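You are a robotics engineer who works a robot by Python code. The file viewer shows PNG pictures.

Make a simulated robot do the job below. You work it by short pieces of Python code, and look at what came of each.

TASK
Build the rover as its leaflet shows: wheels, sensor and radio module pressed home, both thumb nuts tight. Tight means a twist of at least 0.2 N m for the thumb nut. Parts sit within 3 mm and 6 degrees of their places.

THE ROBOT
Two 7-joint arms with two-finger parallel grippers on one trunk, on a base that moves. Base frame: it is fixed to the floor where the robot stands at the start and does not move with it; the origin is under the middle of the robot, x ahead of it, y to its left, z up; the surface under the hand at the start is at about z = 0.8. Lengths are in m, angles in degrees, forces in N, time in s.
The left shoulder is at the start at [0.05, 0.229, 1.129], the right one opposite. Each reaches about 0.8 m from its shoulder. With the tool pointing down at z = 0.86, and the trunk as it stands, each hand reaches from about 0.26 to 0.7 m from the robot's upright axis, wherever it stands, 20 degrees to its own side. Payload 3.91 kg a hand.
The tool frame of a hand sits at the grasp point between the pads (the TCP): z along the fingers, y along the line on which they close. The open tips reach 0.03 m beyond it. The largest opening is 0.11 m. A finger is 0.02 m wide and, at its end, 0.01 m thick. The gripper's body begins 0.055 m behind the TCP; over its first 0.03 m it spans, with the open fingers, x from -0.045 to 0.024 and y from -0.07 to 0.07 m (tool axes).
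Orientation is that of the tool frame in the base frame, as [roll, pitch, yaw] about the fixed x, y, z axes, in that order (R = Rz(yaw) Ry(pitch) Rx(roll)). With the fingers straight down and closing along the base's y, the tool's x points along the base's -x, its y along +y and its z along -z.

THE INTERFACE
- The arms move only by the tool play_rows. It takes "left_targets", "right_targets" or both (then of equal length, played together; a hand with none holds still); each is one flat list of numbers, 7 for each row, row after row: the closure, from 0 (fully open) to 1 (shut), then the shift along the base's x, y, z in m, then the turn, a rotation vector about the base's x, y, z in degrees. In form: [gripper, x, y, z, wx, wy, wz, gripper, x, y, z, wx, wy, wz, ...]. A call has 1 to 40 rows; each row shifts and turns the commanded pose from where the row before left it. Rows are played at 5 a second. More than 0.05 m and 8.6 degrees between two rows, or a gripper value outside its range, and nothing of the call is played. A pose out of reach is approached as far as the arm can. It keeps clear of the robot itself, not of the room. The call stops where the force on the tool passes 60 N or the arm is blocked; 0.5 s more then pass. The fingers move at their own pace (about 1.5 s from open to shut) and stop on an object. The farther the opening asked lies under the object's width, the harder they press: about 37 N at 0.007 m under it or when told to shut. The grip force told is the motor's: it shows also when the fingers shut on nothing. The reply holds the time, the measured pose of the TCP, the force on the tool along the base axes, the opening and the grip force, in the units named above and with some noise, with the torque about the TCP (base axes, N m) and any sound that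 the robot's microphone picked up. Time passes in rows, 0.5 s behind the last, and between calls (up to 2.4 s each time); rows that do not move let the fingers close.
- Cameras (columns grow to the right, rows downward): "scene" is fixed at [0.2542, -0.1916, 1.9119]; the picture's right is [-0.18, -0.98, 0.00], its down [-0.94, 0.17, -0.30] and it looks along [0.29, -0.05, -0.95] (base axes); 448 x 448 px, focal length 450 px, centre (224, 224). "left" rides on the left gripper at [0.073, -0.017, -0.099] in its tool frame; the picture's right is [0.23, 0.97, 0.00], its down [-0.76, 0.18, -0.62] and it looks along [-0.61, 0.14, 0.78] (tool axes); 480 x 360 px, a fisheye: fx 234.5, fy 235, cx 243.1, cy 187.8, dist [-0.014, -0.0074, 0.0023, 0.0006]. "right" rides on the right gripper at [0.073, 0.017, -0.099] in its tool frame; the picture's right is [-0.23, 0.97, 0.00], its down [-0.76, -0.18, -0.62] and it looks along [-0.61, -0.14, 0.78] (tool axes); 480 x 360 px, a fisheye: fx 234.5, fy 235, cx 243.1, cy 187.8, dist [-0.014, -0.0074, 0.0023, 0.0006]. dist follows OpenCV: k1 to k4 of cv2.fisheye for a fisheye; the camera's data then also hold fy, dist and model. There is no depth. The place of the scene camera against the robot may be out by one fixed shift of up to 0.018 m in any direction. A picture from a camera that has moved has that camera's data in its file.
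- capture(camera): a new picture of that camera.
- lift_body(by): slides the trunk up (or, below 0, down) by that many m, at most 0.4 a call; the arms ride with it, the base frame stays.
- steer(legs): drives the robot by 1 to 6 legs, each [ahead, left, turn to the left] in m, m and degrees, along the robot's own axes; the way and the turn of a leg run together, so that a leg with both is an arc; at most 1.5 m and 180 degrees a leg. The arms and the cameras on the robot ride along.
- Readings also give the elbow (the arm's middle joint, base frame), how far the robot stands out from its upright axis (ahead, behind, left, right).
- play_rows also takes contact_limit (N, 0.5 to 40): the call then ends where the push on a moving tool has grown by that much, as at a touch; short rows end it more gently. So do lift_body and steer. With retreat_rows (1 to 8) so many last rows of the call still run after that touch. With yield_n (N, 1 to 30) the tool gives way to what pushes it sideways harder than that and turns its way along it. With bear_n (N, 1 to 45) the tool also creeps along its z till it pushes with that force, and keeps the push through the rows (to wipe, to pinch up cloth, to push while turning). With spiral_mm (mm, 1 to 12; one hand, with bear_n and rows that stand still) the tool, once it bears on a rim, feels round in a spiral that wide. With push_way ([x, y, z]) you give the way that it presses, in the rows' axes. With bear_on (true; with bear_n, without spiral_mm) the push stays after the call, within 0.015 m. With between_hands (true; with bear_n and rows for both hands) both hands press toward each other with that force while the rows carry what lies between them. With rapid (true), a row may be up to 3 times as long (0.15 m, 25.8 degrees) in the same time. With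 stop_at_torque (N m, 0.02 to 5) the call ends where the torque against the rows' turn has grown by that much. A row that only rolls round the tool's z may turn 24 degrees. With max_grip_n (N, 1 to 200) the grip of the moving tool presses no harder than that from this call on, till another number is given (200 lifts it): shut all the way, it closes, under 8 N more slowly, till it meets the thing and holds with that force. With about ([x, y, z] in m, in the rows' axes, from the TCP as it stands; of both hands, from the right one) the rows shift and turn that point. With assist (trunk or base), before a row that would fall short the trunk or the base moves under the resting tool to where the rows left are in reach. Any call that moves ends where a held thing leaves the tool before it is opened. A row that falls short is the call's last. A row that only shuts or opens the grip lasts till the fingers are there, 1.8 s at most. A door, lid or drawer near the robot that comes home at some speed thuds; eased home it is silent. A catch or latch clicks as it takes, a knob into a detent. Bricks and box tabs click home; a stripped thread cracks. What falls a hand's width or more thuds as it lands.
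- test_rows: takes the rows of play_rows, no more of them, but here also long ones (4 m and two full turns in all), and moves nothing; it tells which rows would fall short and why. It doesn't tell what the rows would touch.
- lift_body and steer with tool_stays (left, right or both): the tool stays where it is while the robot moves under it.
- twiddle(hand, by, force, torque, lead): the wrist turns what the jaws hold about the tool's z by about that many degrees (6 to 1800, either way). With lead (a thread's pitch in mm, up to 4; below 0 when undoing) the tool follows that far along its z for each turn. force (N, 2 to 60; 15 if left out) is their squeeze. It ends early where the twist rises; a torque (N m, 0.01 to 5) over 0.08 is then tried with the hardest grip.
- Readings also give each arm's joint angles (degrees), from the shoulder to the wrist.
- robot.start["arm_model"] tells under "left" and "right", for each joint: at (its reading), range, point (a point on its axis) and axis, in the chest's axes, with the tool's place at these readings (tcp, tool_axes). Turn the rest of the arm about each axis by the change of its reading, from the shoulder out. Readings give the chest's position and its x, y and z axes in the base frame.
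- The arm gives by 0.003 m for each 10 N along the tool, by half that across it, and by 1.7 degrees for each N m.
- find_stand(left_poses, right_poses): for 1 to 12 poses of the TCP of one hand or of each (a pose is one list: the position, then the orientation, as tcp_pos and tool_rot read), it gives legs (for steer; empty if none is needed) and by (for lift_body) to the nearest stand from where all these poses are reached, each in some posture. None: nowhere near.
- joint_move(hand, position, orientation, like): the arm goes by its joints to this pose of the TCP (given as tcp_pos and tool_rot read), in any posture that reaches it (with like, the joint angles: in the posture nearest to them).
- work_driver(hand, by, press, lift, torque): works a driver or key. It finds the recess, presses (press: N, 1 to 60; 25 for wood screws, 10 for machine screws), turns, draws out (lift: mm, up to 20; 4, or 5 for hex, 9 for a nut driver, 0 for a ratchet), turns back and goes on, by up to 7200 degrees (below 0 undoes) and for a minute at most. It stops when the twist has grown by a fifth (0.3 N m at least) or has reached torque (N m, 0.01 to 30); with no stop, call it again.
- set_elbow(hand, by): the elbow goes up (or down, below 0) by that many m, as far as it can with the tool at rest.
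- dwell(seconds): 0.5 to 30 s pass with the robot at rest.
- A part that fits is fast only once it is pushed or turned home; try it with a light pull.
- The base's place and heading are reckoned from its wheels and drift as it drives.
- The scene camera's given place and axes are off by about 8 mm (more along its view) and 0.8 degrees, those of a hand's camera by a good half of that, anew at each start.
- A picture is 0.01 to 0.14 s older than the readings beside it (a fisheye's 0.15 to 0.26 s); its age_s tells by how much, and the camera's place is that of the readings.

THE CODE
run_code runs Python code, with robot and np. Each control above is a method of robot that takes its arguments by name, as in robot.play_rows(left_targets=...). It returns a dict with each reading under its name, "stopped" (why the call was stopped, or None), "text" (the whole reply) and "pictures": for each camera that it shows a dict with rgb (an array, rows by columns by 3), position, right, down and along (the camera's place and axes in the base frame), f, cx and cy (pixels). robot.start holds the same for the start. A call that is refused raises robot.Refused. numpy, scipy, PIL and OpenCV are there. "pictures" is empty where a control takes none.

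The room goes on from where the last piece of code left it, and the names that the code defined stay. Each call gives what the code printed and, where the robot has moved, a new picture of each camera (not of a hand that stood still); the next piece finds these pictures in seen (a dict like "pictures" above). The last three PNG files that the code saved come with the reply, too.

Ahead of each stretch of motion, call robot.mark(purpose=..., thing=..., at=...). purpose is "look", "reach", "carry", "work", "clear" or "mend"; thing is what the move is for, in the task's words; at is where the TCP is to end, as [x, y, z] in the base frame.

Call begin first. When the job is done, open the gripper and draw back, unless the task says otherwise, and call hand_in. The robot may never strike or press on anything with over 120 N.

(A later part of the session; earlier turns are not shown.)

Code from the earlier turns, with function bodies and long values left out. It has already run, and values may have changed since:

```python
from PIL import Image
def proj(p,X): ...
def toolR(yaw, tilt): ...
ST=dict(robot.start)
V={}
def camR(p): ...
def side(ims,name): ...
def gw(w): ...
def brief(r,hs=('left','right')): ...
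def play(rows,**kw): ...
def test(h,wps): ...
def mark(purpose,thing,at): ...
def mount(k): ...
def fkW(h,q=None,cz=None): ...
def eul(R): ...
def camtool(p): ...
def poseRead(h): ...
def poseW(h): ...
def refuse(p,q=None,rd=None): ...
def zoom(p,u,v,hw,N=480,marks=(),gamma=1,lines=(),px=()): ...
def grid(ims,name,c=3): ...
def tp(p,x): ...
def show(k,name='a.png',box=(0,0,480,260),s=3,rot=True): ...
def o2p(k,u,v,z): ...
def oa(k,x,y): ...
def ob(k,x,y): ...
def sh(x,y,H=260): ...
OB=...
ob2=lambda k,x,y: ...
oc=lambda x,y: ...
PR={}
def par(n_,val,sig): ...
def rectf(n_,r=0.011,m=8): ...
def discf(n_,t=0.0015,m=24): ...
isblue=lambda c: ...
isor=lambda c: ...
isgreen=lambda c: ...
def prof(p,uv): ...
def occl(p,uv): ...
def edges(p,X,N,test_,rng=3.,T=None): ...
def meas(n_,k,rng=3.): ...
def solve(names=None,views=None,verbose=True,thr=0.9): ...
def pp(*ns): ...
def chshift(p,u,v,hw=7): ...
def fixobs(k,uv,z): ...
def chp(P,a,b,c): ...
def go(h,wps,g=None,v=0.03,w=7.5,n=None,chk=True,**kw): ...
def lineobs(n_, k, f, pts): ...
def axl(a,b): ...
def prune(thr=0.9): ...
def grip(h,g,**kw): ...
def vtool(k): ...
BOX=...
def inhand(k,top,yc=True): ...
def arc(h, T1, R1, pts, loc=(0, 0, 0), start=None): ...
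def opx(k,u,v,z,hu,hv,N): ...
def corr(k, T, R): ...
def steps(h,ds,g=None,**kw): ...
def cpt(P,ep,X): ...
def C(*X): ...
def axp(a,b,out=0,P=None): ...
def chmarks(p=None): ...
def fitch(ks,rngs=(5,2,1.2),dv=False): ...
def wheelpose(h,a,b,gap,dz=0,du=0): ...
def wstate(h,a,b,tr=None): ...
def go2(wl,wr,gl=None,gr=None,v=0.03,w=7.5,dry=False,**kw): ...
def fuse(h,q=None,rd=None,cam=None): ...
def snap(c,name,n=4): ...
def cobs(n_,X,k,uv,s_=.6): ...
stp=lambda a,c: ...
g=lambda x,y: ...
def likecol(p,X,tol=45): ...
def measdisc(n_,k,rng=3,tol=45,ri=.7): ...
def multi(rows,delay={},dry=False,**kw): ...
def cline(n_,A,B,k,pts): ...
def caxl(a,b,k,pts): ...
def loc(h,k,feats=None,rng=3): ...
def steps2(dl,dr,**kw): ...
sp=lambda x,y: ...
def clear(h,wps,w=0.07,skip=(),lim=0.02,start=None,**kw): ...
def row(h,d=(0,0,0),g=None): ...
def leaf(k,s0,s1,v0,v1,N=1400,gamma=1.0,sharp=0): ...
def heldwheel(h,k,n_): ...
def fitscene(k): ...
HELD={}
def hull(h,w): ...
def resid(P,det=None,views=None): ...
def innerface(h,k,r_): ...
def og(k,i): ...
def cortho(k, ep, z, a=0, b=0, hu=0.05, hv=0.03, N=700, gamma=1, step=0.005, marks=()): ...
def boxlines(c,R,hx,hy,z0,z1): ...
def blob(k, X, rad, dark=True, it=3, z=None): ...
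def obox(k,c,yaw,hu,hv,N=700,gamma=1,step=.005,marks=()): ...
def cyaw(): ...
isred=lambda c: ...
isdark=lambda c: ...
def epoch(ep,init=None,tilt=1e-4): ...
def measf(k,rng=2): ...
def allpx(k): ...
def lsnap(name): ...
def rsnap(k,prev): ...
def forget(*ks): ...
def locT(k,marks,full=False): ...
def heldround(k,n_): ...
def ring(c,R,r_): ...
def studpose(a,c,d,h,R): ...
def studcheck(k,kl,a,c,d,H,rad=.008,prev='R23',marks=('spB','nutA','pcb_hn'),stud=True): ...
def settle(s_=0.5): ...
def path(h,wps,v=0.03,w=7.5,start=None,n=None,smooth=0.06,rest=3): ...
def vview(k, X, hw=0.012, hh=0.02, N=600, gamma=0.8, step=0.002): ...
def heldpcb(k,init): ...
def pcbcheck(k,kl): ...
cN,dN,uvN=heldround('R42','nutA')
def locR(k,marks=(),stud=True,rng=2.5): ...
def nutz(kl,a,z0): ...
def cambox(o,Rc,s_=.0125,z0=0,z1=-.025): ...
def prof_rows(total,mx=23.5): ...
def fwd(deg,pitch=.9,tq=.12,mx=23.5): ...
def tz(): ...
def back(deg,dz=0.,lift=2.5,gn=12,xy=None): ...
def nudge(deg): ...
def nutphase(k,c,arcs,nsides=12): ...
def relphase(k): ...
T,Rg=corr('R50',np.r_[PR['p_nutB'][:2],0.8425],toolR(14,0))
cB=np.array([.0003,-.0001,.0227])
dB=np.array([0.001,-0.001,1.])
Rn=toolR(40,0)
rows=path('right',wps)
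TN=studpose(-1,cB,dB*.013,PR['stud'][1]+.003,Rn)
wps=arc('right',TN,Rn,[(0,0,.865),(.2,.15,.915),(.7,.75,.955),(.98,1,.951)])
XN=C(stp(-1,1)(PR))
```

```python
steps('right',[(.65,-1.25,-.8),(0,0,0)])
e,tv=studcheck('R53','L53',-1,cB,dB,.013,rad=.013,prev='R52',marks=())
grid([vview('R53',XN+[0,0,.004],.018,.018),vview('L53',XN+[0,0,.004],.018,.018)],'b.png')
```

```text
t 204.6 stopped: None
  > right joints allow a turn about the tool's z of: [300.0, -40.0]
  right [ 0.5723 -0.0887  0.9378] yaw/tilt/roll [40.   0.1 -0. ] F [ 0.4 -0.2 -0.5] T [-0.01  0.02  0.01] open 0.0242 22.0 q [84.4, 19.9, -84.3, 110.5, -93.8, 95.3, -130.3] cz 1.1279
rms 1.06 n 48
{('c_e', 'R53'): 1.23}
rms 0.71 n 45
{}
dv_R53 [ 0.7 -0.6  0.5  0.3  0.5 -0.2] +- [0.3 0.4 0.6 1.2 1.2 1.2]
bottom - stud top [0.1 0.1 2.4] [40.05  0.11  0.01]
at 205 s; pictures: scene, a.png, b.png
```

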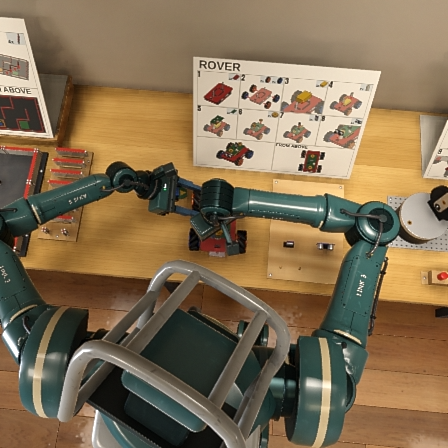

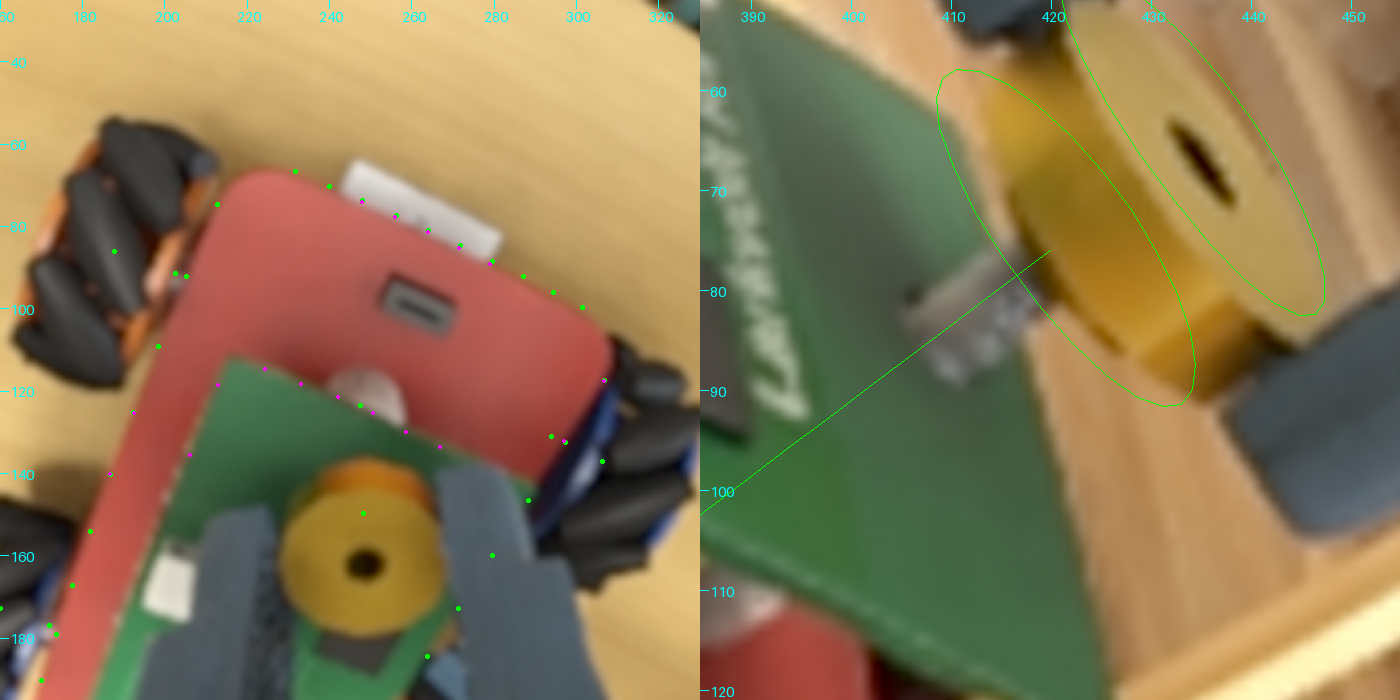

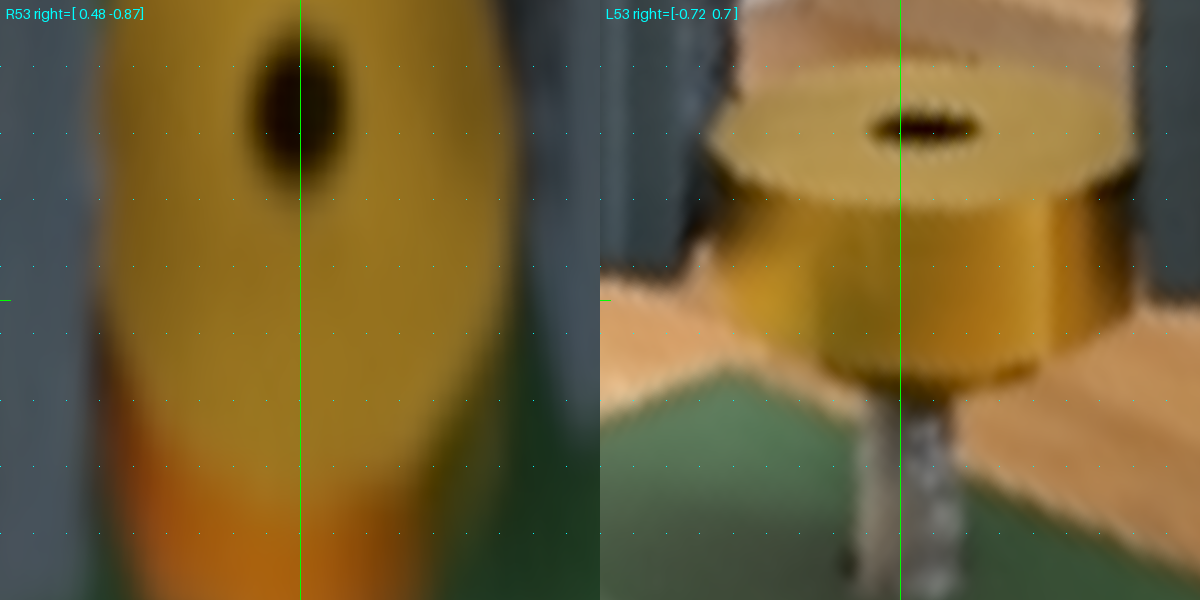

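```python
settle()
e,tv=studcheck('R54','L54',-1,cB,dB,.013,rad=.013,prev='R53',marks=())
grid([vview('R54',XN+[0,0,.004],.018,.018),vview('L54',XN+[0,0,.004],.018,.018)],'a.png')
```

```text
rms 1.06 n 50
{('c_e', 'R54'): 1.1}
rms 0.97 n 44
{('c_e', 'R54'): 1.1}
dv_R54 [-0.  -0.8  0.7  0.5  0.1 -0.2] +- [0.3 0.4 0.6 1.2 1.2 1.2]
bottom - stud top [ 0.3 -0.6  2.1] [40.03  0.09 -0.01]
at 205 s; pictures: scene, a.png
```

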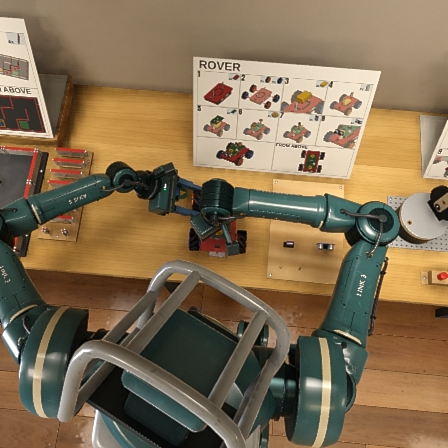

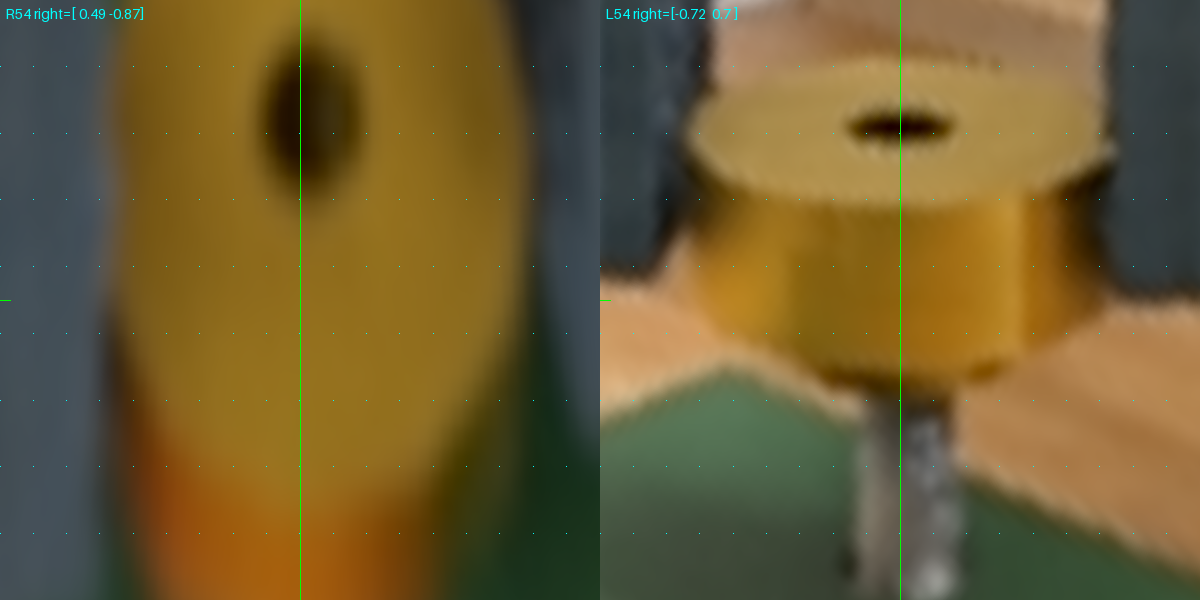

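```python
steps('right',[(-.3,.5,-1)]+[(0,0,-1.6)]*5+[(0,0,-1)]*3,contact_limit=4.5)
e,tv=studcheck('R55','L55',-1,cB,dB,.013,rad=.013,prev='R54',marks=())
grid([vview('R55',XN+[0,0,.0],.018,.018),vview('L55',XN+[0,0,.0],.018,.018)],'a.png')
```

```text
t 207.4 stopped: stopped in row 9 (right hand): the force on the tool changed by as much as was asked; the commanded pose now lies on the row's line, as far along as the tool got
  > right joints allow a turn about the tool's z of: [300.0, -40.0]
  > stopped in row 9 (right hand): the force on the tool changed by as much as was asked; the commanded pose now lies on the row's line, as far along as the tool got
  right [ 0.5718 -0.0887  0.9278] yaw/tilt/roll [39.9  0.1 -0.1] F [-1.6  0.3  0.8] T [-0.05 -0.    0.02] open 0.0242 21.6 q [83.5, 19.9, -85.1, 110.4, -94.9, 94.6, -130.3] cz 1.1279
rms 1.19 n 45
{('c_e', 'R55'): 1.47}
rms 0.77 n 41
{}
dv_R55 [-0.1 -0.4  0.6  0.3  0.2 -0.2] +- [0.3 0.4 0.6 1.2 1.2 1.2]
bottom - stud top [ 0.1 -0.4 -7. ] [40.01  0.1  -0.04]
at 207 s; pictures: scene, right, a.png
```

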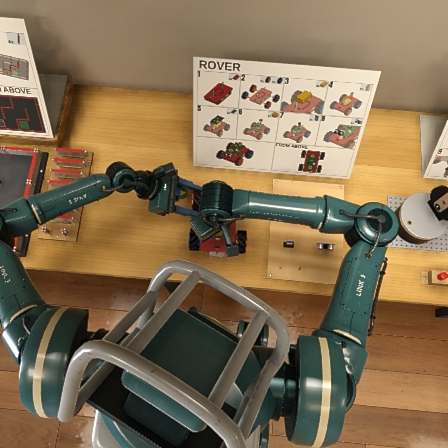

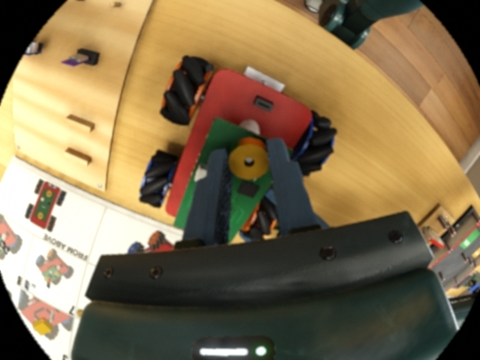

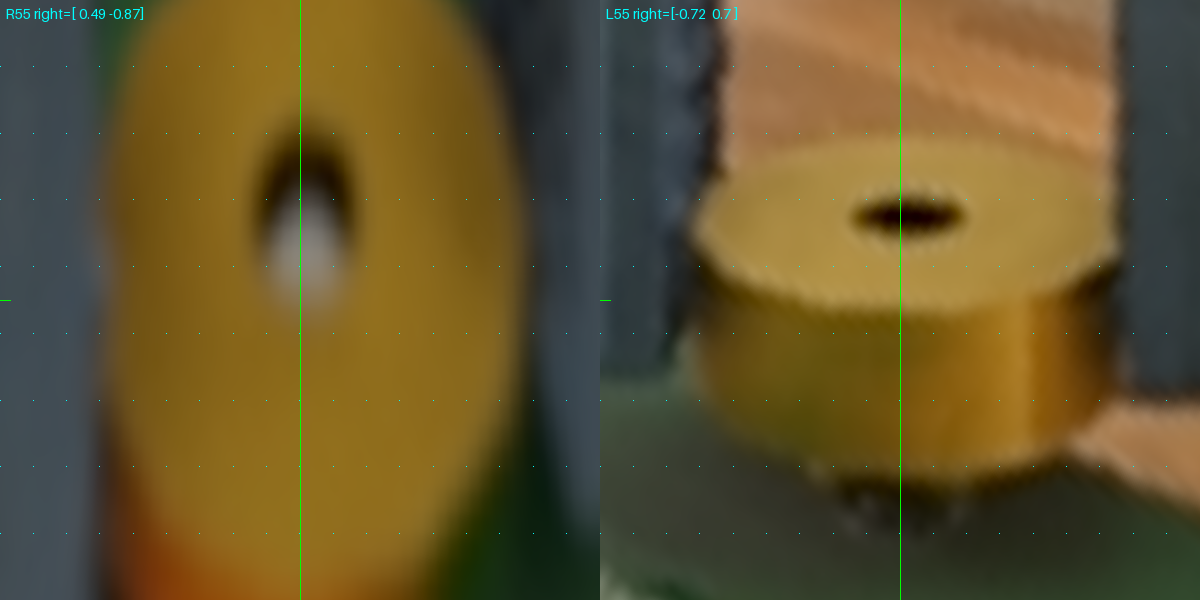

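```python
mark('work','thumb nut',[0.5718,-0.0886,0.9225])
w=prof_rows(285)
play({'right':[row('right',(-.2,0,-.9,0,0,-7),g=1)]+[row('right',(0,0,-1.0*285*a/360,0,0,-285*a),g=1) for a in w]+[row('right',g=1)]*2,},stop_at_torque=.12,max_grip_n=15)
lsnap('L56')
grid([vview('L55',XN+[0,0,.0],.018,.018),vview('L56',XN+[0,0,.0],.018,.018)],'a.png')
```

```text
t 211.0 stopped: None
  > left_mean force: [0.1, -0.11, -0.12]
  > right_mean force: [0.23, -0.52, 2.93]
  > right joints allow a turn about the tool's z of: [10.0, -330.0]
  right [ 0.5719 -0.0883  0.9261] yaw/tilt/roll [107.7  -0.1  -0.1] F [-0.7 -0.3  4.2] T [0.   0.02 0.06] open 0.0249 15.5 q [75.4, 18.7, -76.8, 110.4, -100.4, 102.5, 160.8] cz 1.1253
at 211 s; pictures: scene, right, a.png
```

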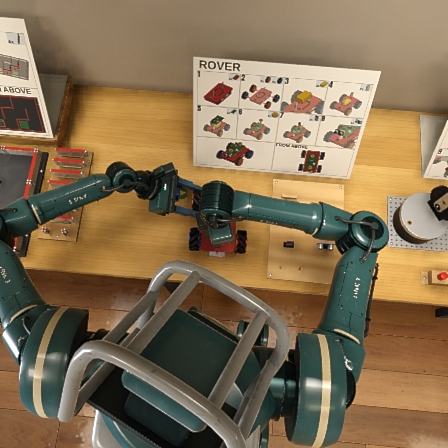

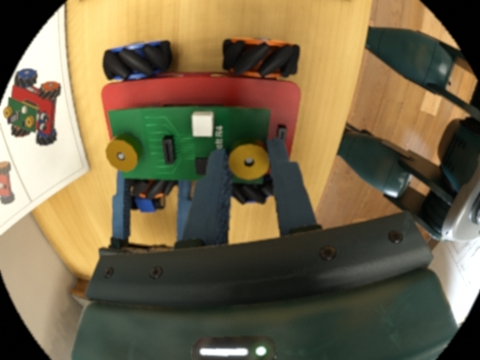

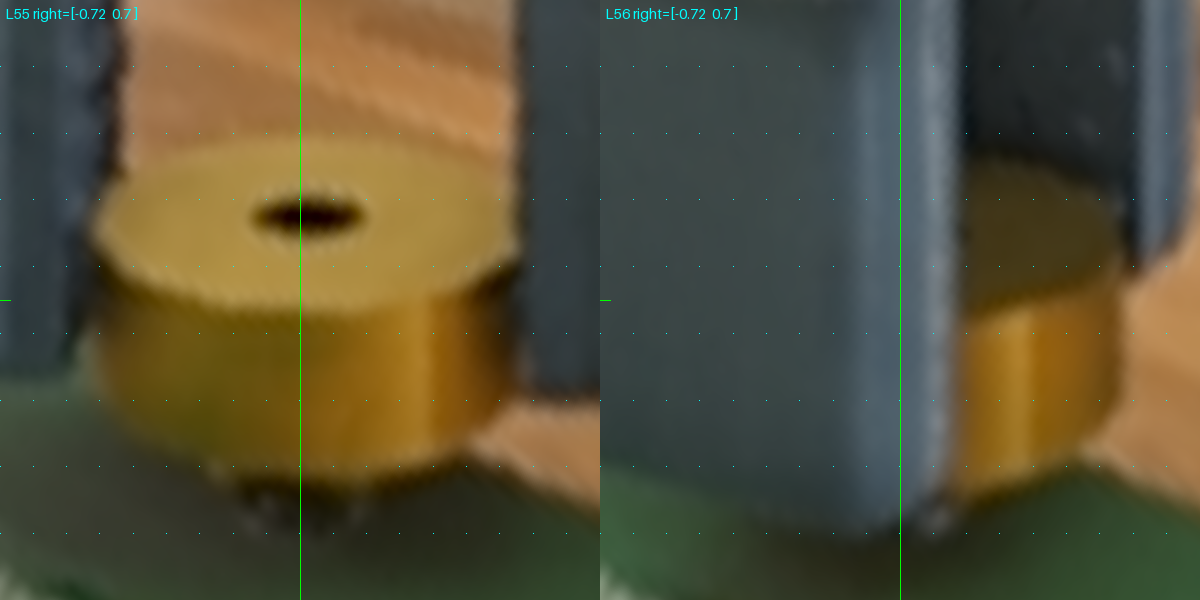

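```python
rsnap('R56','R47')
for i in range(2):
    r=back(300,dz=.9,lift=2.5,xy=(0.5718,-0.0884))
    if r['stopped']: break
    if i==0: lsnap('L57')
    r=fwd(300,1.0,tq=.1)
    if r['stopped']: break
lsnap('L58')
grid([vview('L57',XN+[0,0,.0],.018,.018),vview('L58',XN+[0,0,.0],.018,.018)],'a.png')
```

```text
t 215.7 stopped: None
  > right joints allow a turn about the tool's z of: [310.0, -30.0]
  right [ 0.5723 -0.088   0.9259] yaw/tilt/roll [48.1  0.2  0.1] F [-0.8 -0.6 -0.3] T [0.01 0.   0.  ] open 0.0248 10.2 q [85.9, 20.1, -87.8, 110.3, -93.4, 91.9, -138.4] cz 1.126
t 218.9 stopped: None
  > right joints allow a turn about the tool's z of: [10.0, -330.0]
  right [ 0.5721 -0.0878  0.9254] yaw/tilt/roll [108.    0.3   0. ] F [ 0.6 -0.4  2.9] T [0.   0.03 0.02] open 0.0247 10.7 q [78.7, 19.4, -80.3, 110.3, -97.9, 98.8, 161.0] cz 1.1259
t 223.4 stopped: None
  > right joints allow a turn about the tool's z of: [310.0, -30.0]
  right [ 0.5718 -0.0886  0.9256] yaw/tilt/roll [48.   0.1  0.1] F [ 0.5 -0.2  0.8] T [ 0.   -0.01  0.07] open 0.0248 10.8 q [85.7, 20.2, -87.5, 110.5, -93.4, 92.2, -138.2] cz 1.1258
t 226.6 stopped: None
  > right joints allow a turn about the tool's z of: [10.0, -330.0]
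  right [ 0.572  -0.0894  0.9246] yaw/tilt/roll [107.9   0.2  -0. ] F [-0.2  1.3 -0.3] T [ 0.04 -0.1   0.03] open 0.0248 10.6 q [78.1, 19.5, -80.0, 110.4, -98.5, 99.2, 160.9] cz 1.1275
at 227 s; pictures: scene, a.png
```

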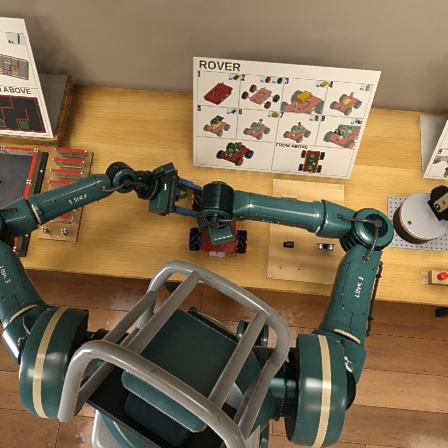

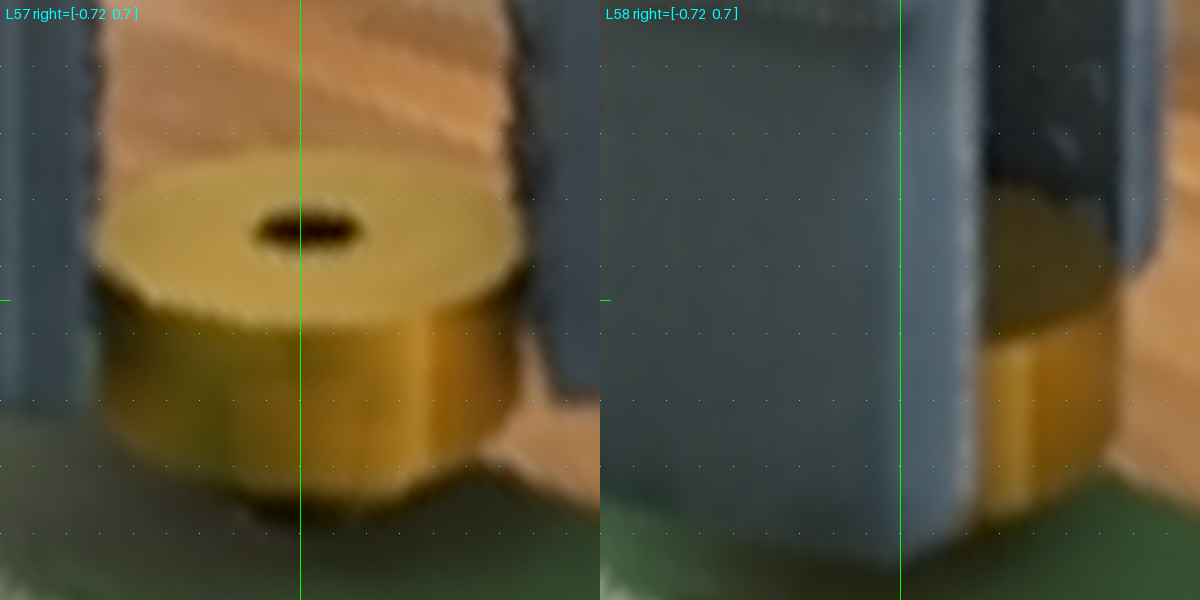

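```python
for i,dz in enumerate((.8,.3)):
    r=back(300,dz=dz,lift=2.5,xy=(0.5718,-0.0884))
    if r['stopped']: break
    lsnap('L59')
    r=fwd(300,1.0,tq=.1)
    if r['stopped']: break
lsnap('L60')
grid([vview('L59',XN+[0,0,.0],.018,.018),vview('L60',XN+[0,0,.0],.018,.018)],'a.png')
```

```text
t 231.0 stopped: None
  > right joints allow a turn about the tool's z of: [310.0, -30.0]
  right [ 0.5716 -0.089   0.9262] yaw/tilt/roll [48.  0.  0.] F [-0.   0.5  0.4] T [-0.   -0.03  0.03] open 0.0248 10.6 q [85.7, 20.1, -87.7, 110.5, -93.5, 92.1, -138.2] cz 1.1275
t 234.4 stopped: None
  > right joints allow a turn about the tool's z of: [10.0, -330.0]
  right [ 0.5714 -0.0891  0.9248] yaw/tilt/roll [107.9  -0.1   0. ] F [ 0.1  0.1 -0.2] T [ 0.02  0.09 -0.02] open 0.0248 10.2 q [77.7, 19.2, -79.8, 110.4, -98.9, 99.8, 161.1] cz 1.1278
t 238.9 stopped: None
  > right joints allow a turn about the tool's z of: [310.0, -30.0]
  right [ 0.5715 -0.0872  0.9249] yaw/tilt/roll [48.  -0.  -0.1] F [-0.2  0.3 -0.3] T [ 0.    0.   -0.04] open 0.0248 10.7 q [85.5, 19.8, -87.8, 110.2, -93.8, 92.1, -138.2] cz 1.1278
t 242.0 stopped: stopped in row 14 (right hand): the torque grew by the amount asked; the commanded pose is now the measured one
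  > right joints allow a turn about the tool's z of: [50.0, -290.0]
  > stopped in row 14 (right hand): the torque grew by the amount asked; the commanded pose is now the measured one
  right [ 0.5708 -0.0873  0.924 ] yaw/tilt/roll [149.8  -0.1   0. ] F [-0.4  0.3  0. ] T [-0.05  0.06 -0.01] open 0.0248 10.1 q [78.6, 19.2, -80.8, 110.4, -98.4, 98.8, 119.5] cz 1.1275
at 242 s; pictures: scene, right, a.png
```

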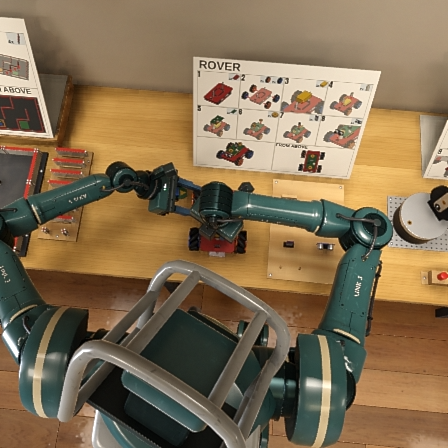

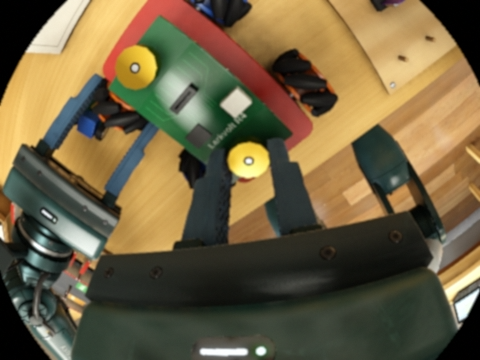

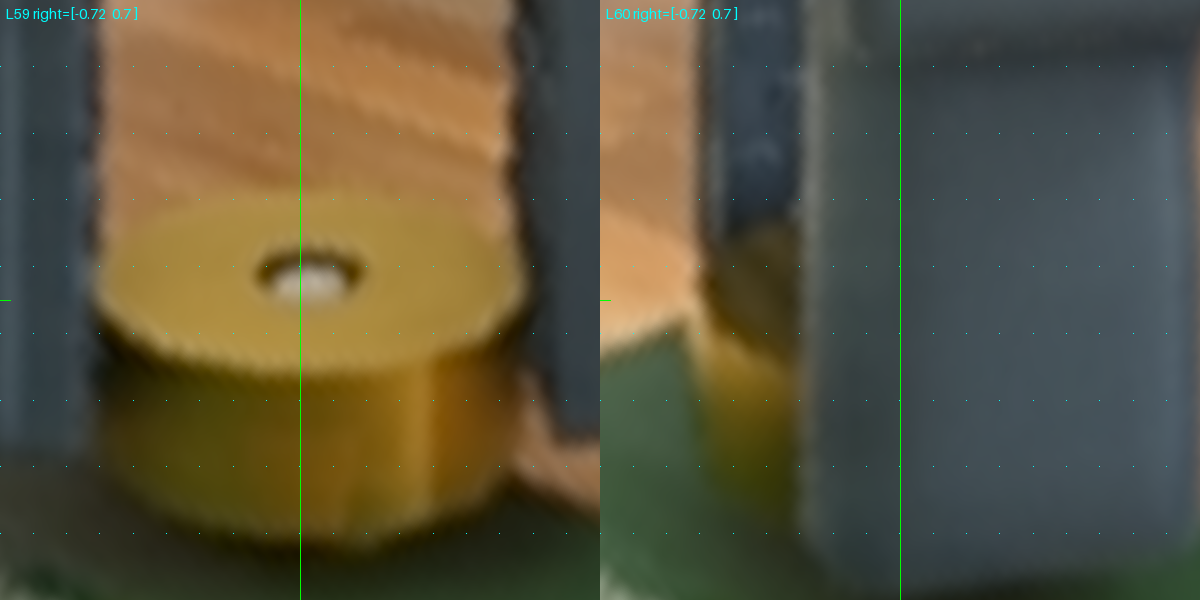

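```python
rsnap('R57','R47')
play({'right':[row('right',g=1)]},max_grip_n=200)
for i in range(7):
    q=nudge(4 if tz()<.18 else 3)
    if q>=.28 or ST['right_joint angles'][6]>160: break
```

```text
t 242.7 stopped: None
  > left_mean force: [0.01, 0.63, -0.35]
  > right_mean force: [0.27, -0.6, 0.35]
  > right joints allow a turn about the tool's z of: [50.0, -290.0]
  right [ 0.5709 -0.0873  0.924 ] yaw/tilt/roll [150.1  -0.1   0.1] F [ 0.3  0.4 -0.4] T [-0.01 -0.02  0.07] open 0.0245 35.1 q [78.6, 19.2, -80.8, 110.3, -98.3, 98.8, 119.1] cz 1.1275
yaw 146.73 tz 0.18 open 0.0241 F [-0.9 -1.6 -0.1] left tz -0.19 F [ 0.2  1.6 -0.4] [] None
yaw 143.76 tz 0.27 open 0.0241 F [-0.   1.1  2. ] left tz -0.11 F [ 1.8 -0.3  0.1] [] None
yaw 140.88 tz 0.28 open 0.0242 F [0.6 2.3 2.4] left tz -0.15 F [0.9 0.4 0.3] [] None
at 245 s; pictures: scene, right
```

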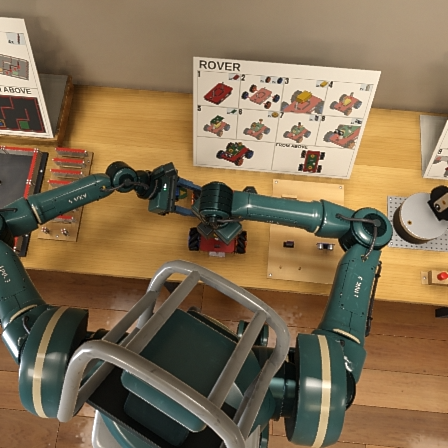

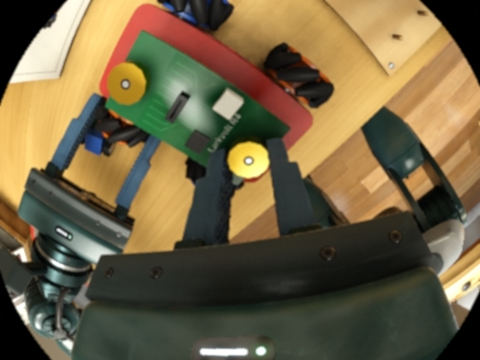

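```python
rsnap('R58','R57')
for i in range(2):
    q=nudge(3)
    if q>=.33: break
rsnap('R59','R57')
print([relphase(k) for k in ('R56','R57','R58','R59')])
grid([zoom(V[k],248,162,32,N=450) for k in ('R57','R58','R59')],'a.png')
```

```text
yaw 137.71 tz 0.3 open 0.0242 F [-1.9  3.3  0.6] left tz -0.16 F [ 0.9 -0.2  0.2] [] None
yaw 134.78 tz 0.32 open 0.0242 F [-0.1  0.7 -0.2] left tz -0.12 F [-0.   0.4  0.1] [] None
[[(14.3, 0.06), (14.6, 0.15)], [(13.1, 0.37), (16.5, 0.05)], [(9.5, 0.18), (16.3, 0.06)], [(14.0, 0.22), (18.3, 0.06)]]
at 246 s; pictures: scene, right, a.png
```

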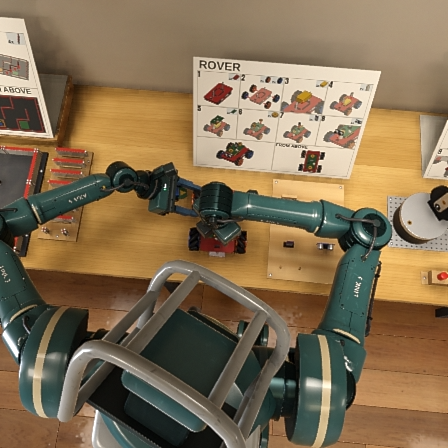

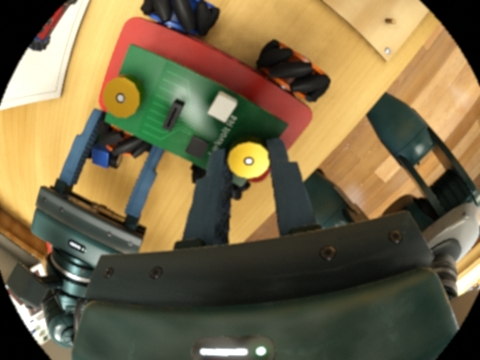

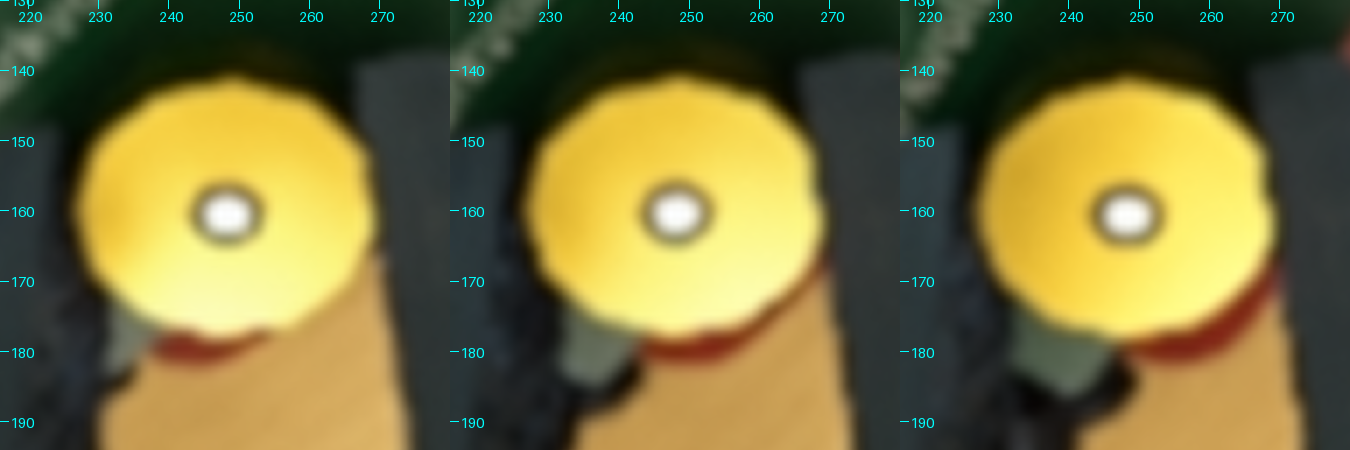

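```python
lsnap('L61'); print(poseW('left')[0],eul(poseW('left')[1]))
grid([cortho(k,'e',.0333,a=.01,b=0,hu=.07,hv=.05,N=600,step=.01) for k in ('R56','R57','R59')],'a.png')
side([Image.fromarray(V[k]['rgb'].astype(np.uint8)).crop((160,0,480,240)).resize((800,600),Image.LANCZOS) for k in ('L60','L61')],'b.png')
```

```text
[ 0.6629 -0.006   0.8531] [ 92.02 -50.     0.11]
at 246 s; pictures: a.png, b.png
```

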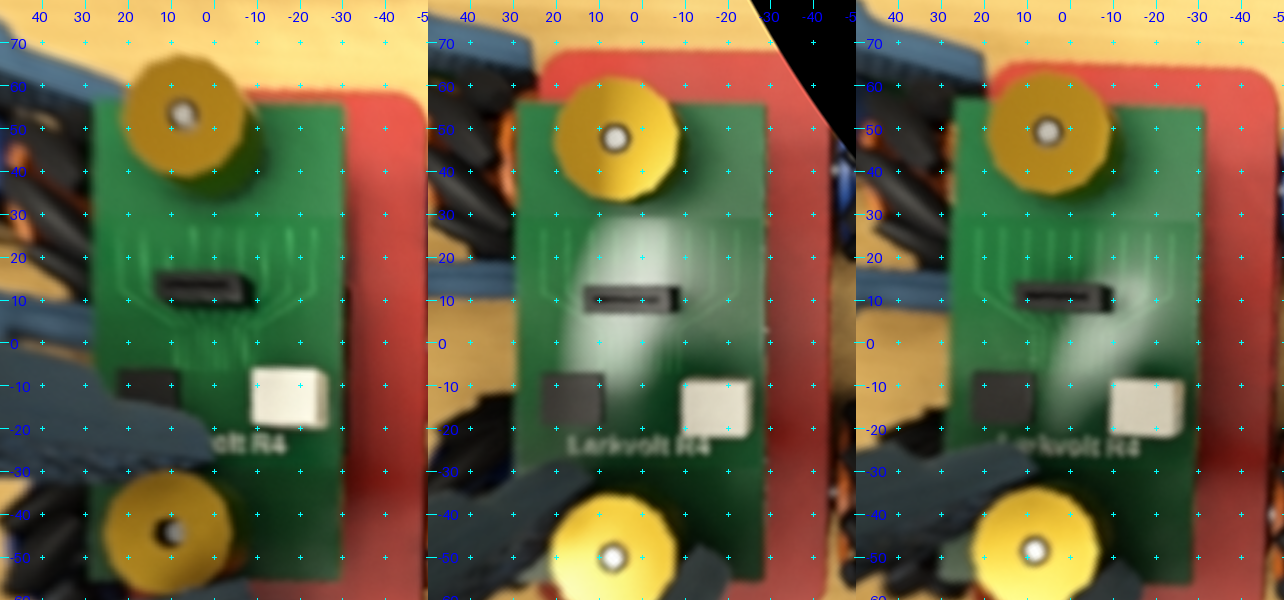

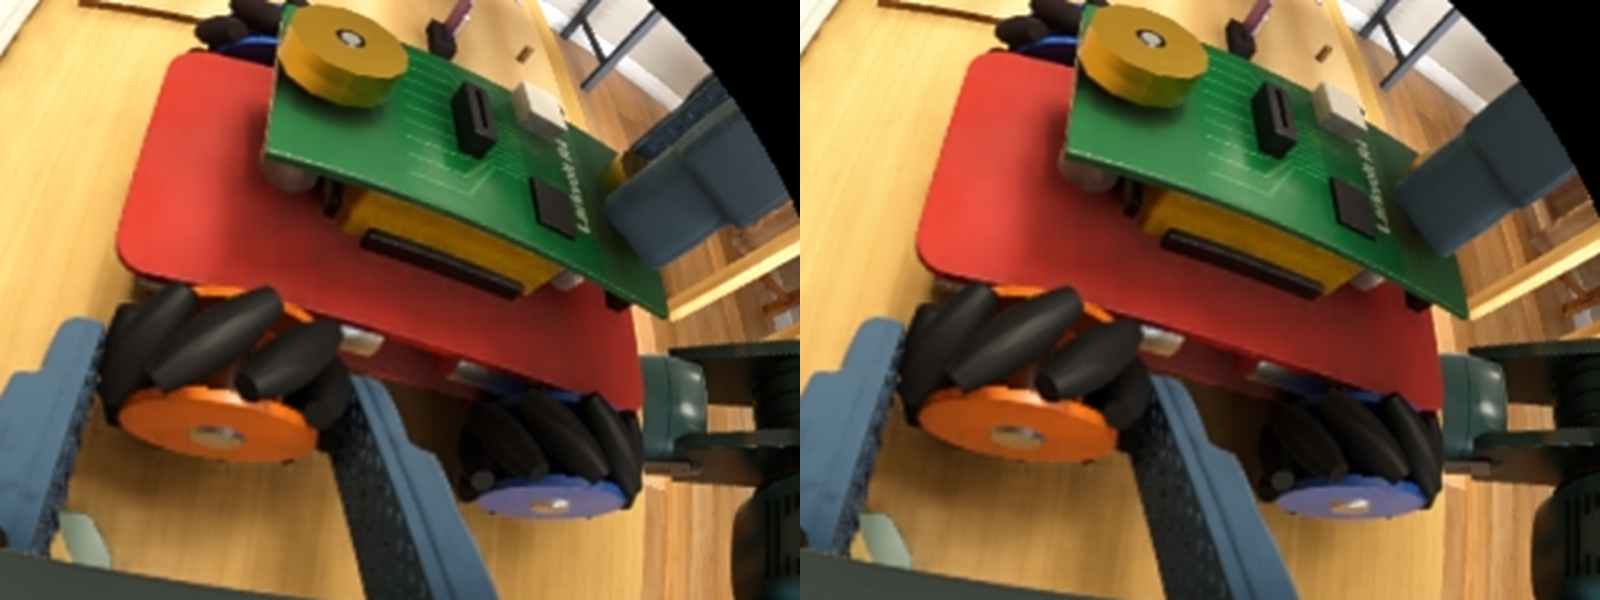

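```python
Xr=(PR['p_rad_l']+PR['p_rad_r'])/2; Xs=(PR['p_sen_l']+PR['p_sen_r'])/2; print(Xr,Xs)
ks=['R20','R22','R27','R28','R33','R34','R37','R38','R50','R41']
grid([vview(k,Xr-[0,0,.018],.02,.026,N=450) for k in ks],'a.png',c=5)
grid([zoom(V[k],*proj(V[k],Xr-[0,0,.018]),40,N=350,gamma=.7) for k in ks],'b.png',c=5)
for k in ks: print(k,V[k]['position'].round(3))
```

```text
[ 0.5791 -0.2683  0.845 ] [ 0.5831 -0.3577  0.8392]
R20 [ 0.679 -0.273  0.993]
R22 [ 0.682 -0.284  0.943]
R27 [ 0.549 -0.315  0.973]
R28 [ 0.549 -0.315  0.952]
R33 [ 0.455 -0.293  0.972]
R34 [ 0.454 -0.294  0.954]
R37 [ 0.607 -0.247  0.969]
R38 [ 0.607 -0.248  0.943]
R50 [ 0.448 -0.376  0.962]
R41 [ 0.635 -0.323  0.964]
at 246 s; pictures: a.png, b.png
```

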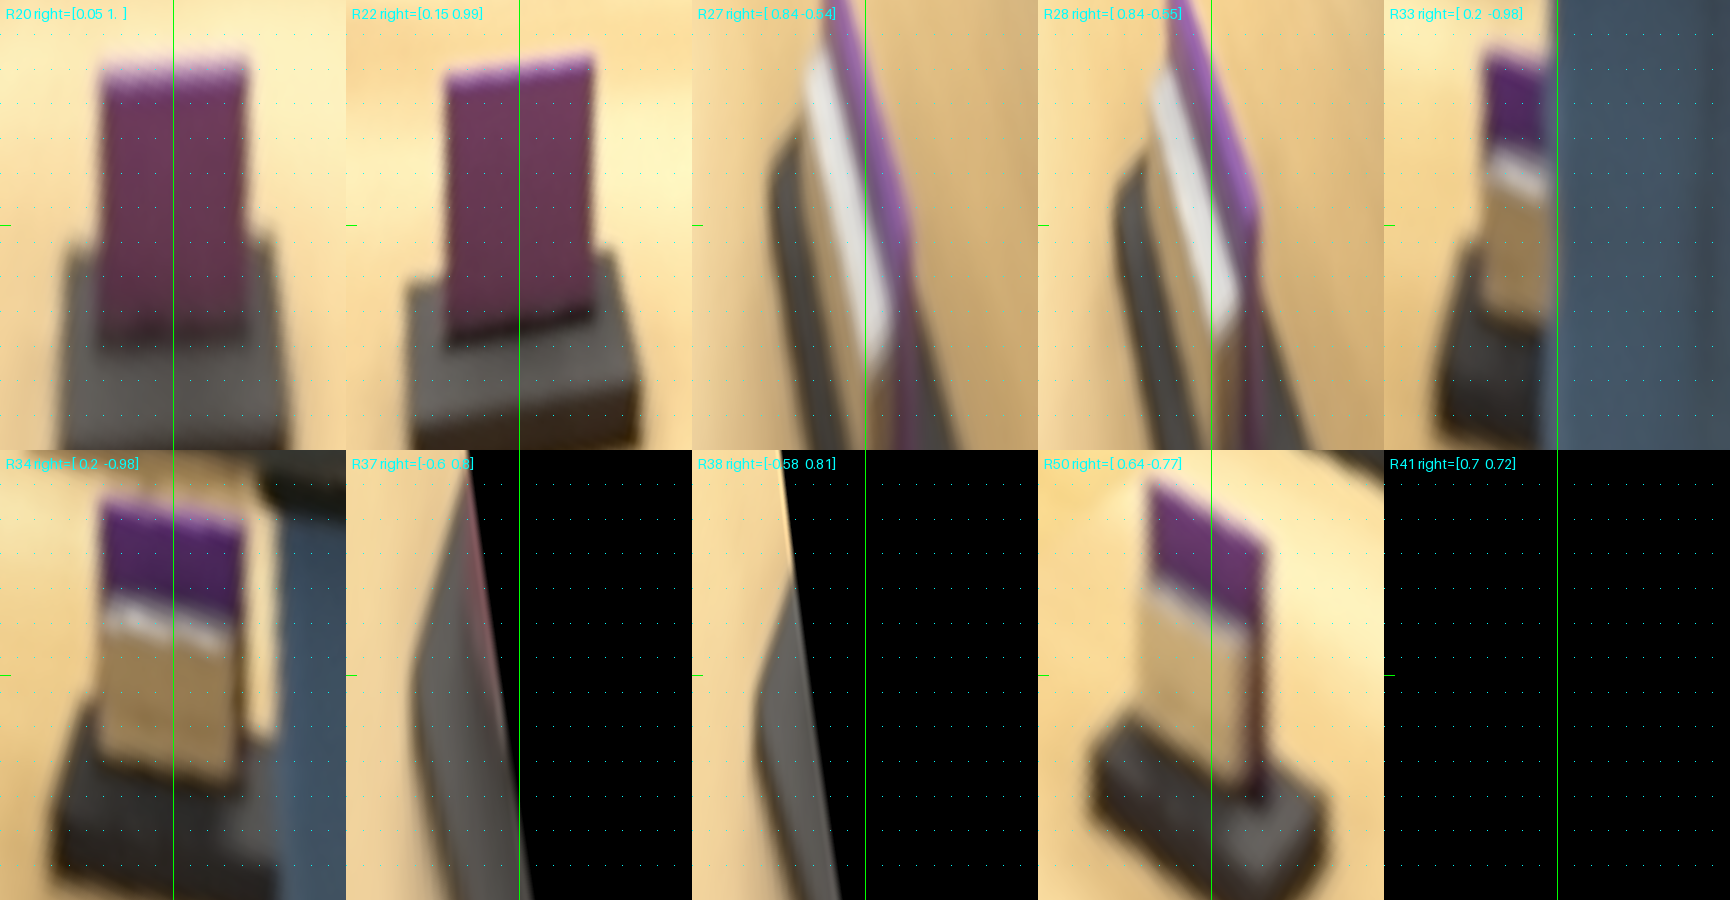

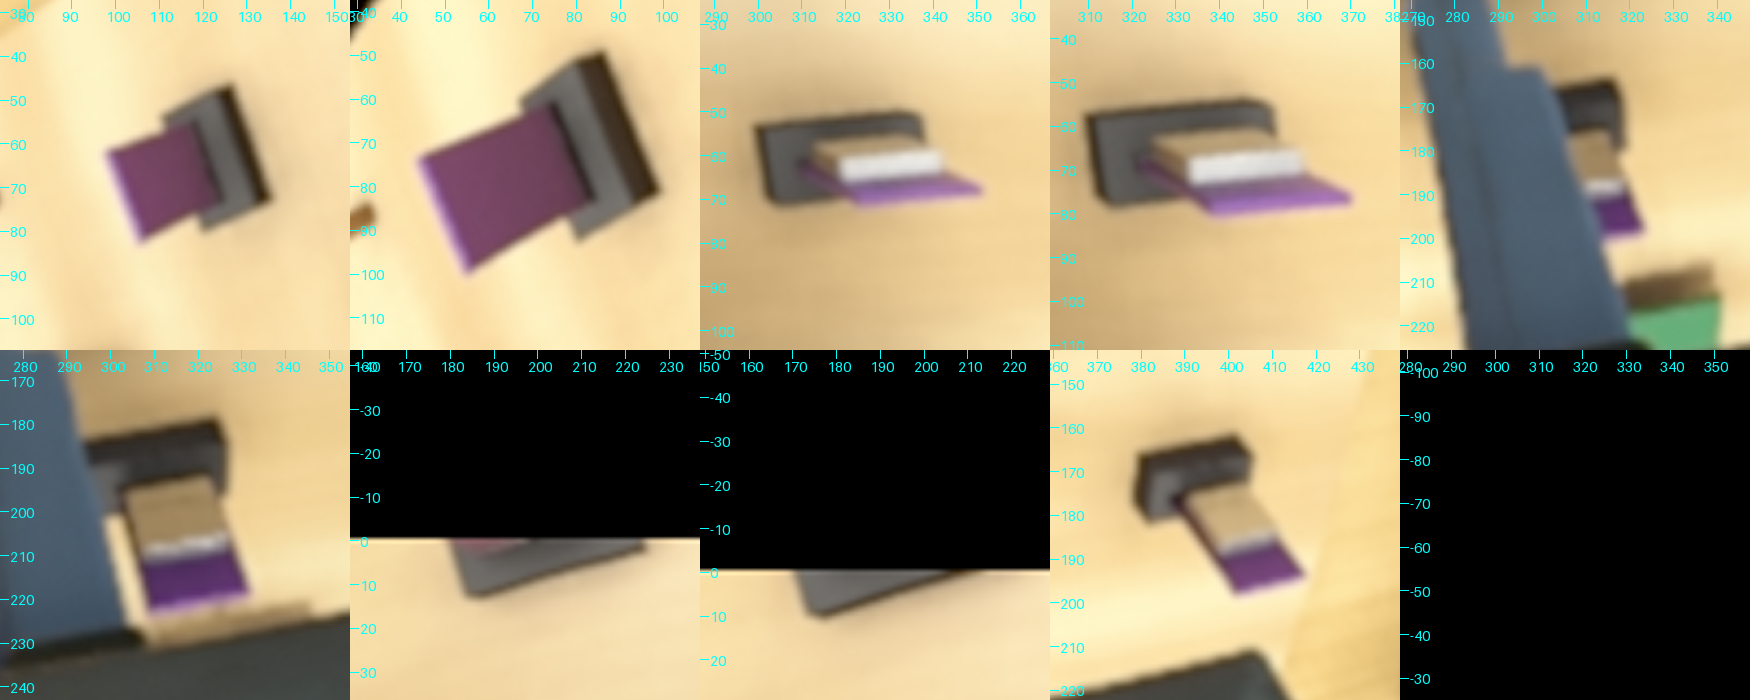

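```python
HELD.pop('right',None)
BOX['nutB']=(0.558,0.585,-0.102,-0.075,0.886,0.901)
t,R=poseW('right'); up=t+[0,0,.02]
TR=np.r_[Xr[:2],0.884]; Rr=toolR(-90,0)
pts=[(.1,.12,.954),(.5,.55,.948),(.88,.92,.92),(1,1,.9)]
wps=arc('right',TR,Rr,pts,start=(up,R))
clear('right',wps,.032,start=(up,R),lim=.02)
r2=path('right',wps,start=(up,R),w=8.4); print(len(r2))
tx=robot.test_rows(right_targets=np.r_[[row('right',(0,0,20))],r2].ravel().tolist())['text']; print(tx)
if 'every row' in tx:
    mark('clear','thumb nut',up)
    play({'right':[row('right',g=gw(.032)),row('right',(0,0,7),g=gw(.032)),row('right',(0,0,13),g=gw(.032))]})
    mark('reach','radio module',np.r_[Xr[:2],.8663])
    rows=path('right',arc('right',TR,Rr,pts),w=8.4); rows[:5,0]=gw(.032); rows[5:,0]=gw(.018)
    play({'right':rows})
    snap('right','R60')
    for n_ in ('tr_nl','tr_fl'): print(n_,proj(V['R60'],PR['p_'+n_]))
    lsnap('L62')
    grid([zoom(V['R60'],240,140,130,N=700,marks=[PR['p_'+n] for n in ('tr_nl','tr_fl','tr_nr','rad_l','rad_r','sen_l','sen_r')],gamma=.7),zoom(V['R60'],247,140,45,N=700,marks=[PR['p_'+n] for n in ('rad_l','rad_r')],gamma=.7)],'a.png')
```

```text
clearance right {('finger', 'studN'): (0.0173, 0.01), ('finger', 'nutB'): (0.0133, 0.01), ('finger', 'radio'): (0.0113, 0.96)}
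22
every row is in reach
t 247.1 stopped: None
  > right joints allow a turn about the tool's z of: [40.0, -300.0]
  right [ 0.5713 -0.0872  0.9449] yaw/tilt/roll [134.1  -0.2  -0. ] F [ 0.6 -0.3 -0.5] T [ 0.04  0.01 -0.02] open 0.0323 0.1 q [82.8, 19.2, -81.3, 110.4, -94.4, 98.4, 135.9] cz 1.1277
t 251.6 stopped: None
  > left_mean force: [-0.48, 0.55, -0.32]
  > right_mean force: [-0.3, -0.07, 0.22]
  > right joints allow a turn about the tool's z of: [190.0, -150.0]
  right [ 0.5783 -0.2686  0.8838] yaw/tilt/roll [-89.9  -0.2  -0. ] F [ 0.5  0.8 -0.7] T [0.   0.02 0.01] open 0.0186 0.2 q [76.6, 53.9, -85.3, 122.1, -99.8, 88.8, -22.6] cz 1.1273
tr_nl [141.4038 106.0064]
tr_fl [425.9955  62.453 ]
at 252 s; pictures: scene, right, a.png
```

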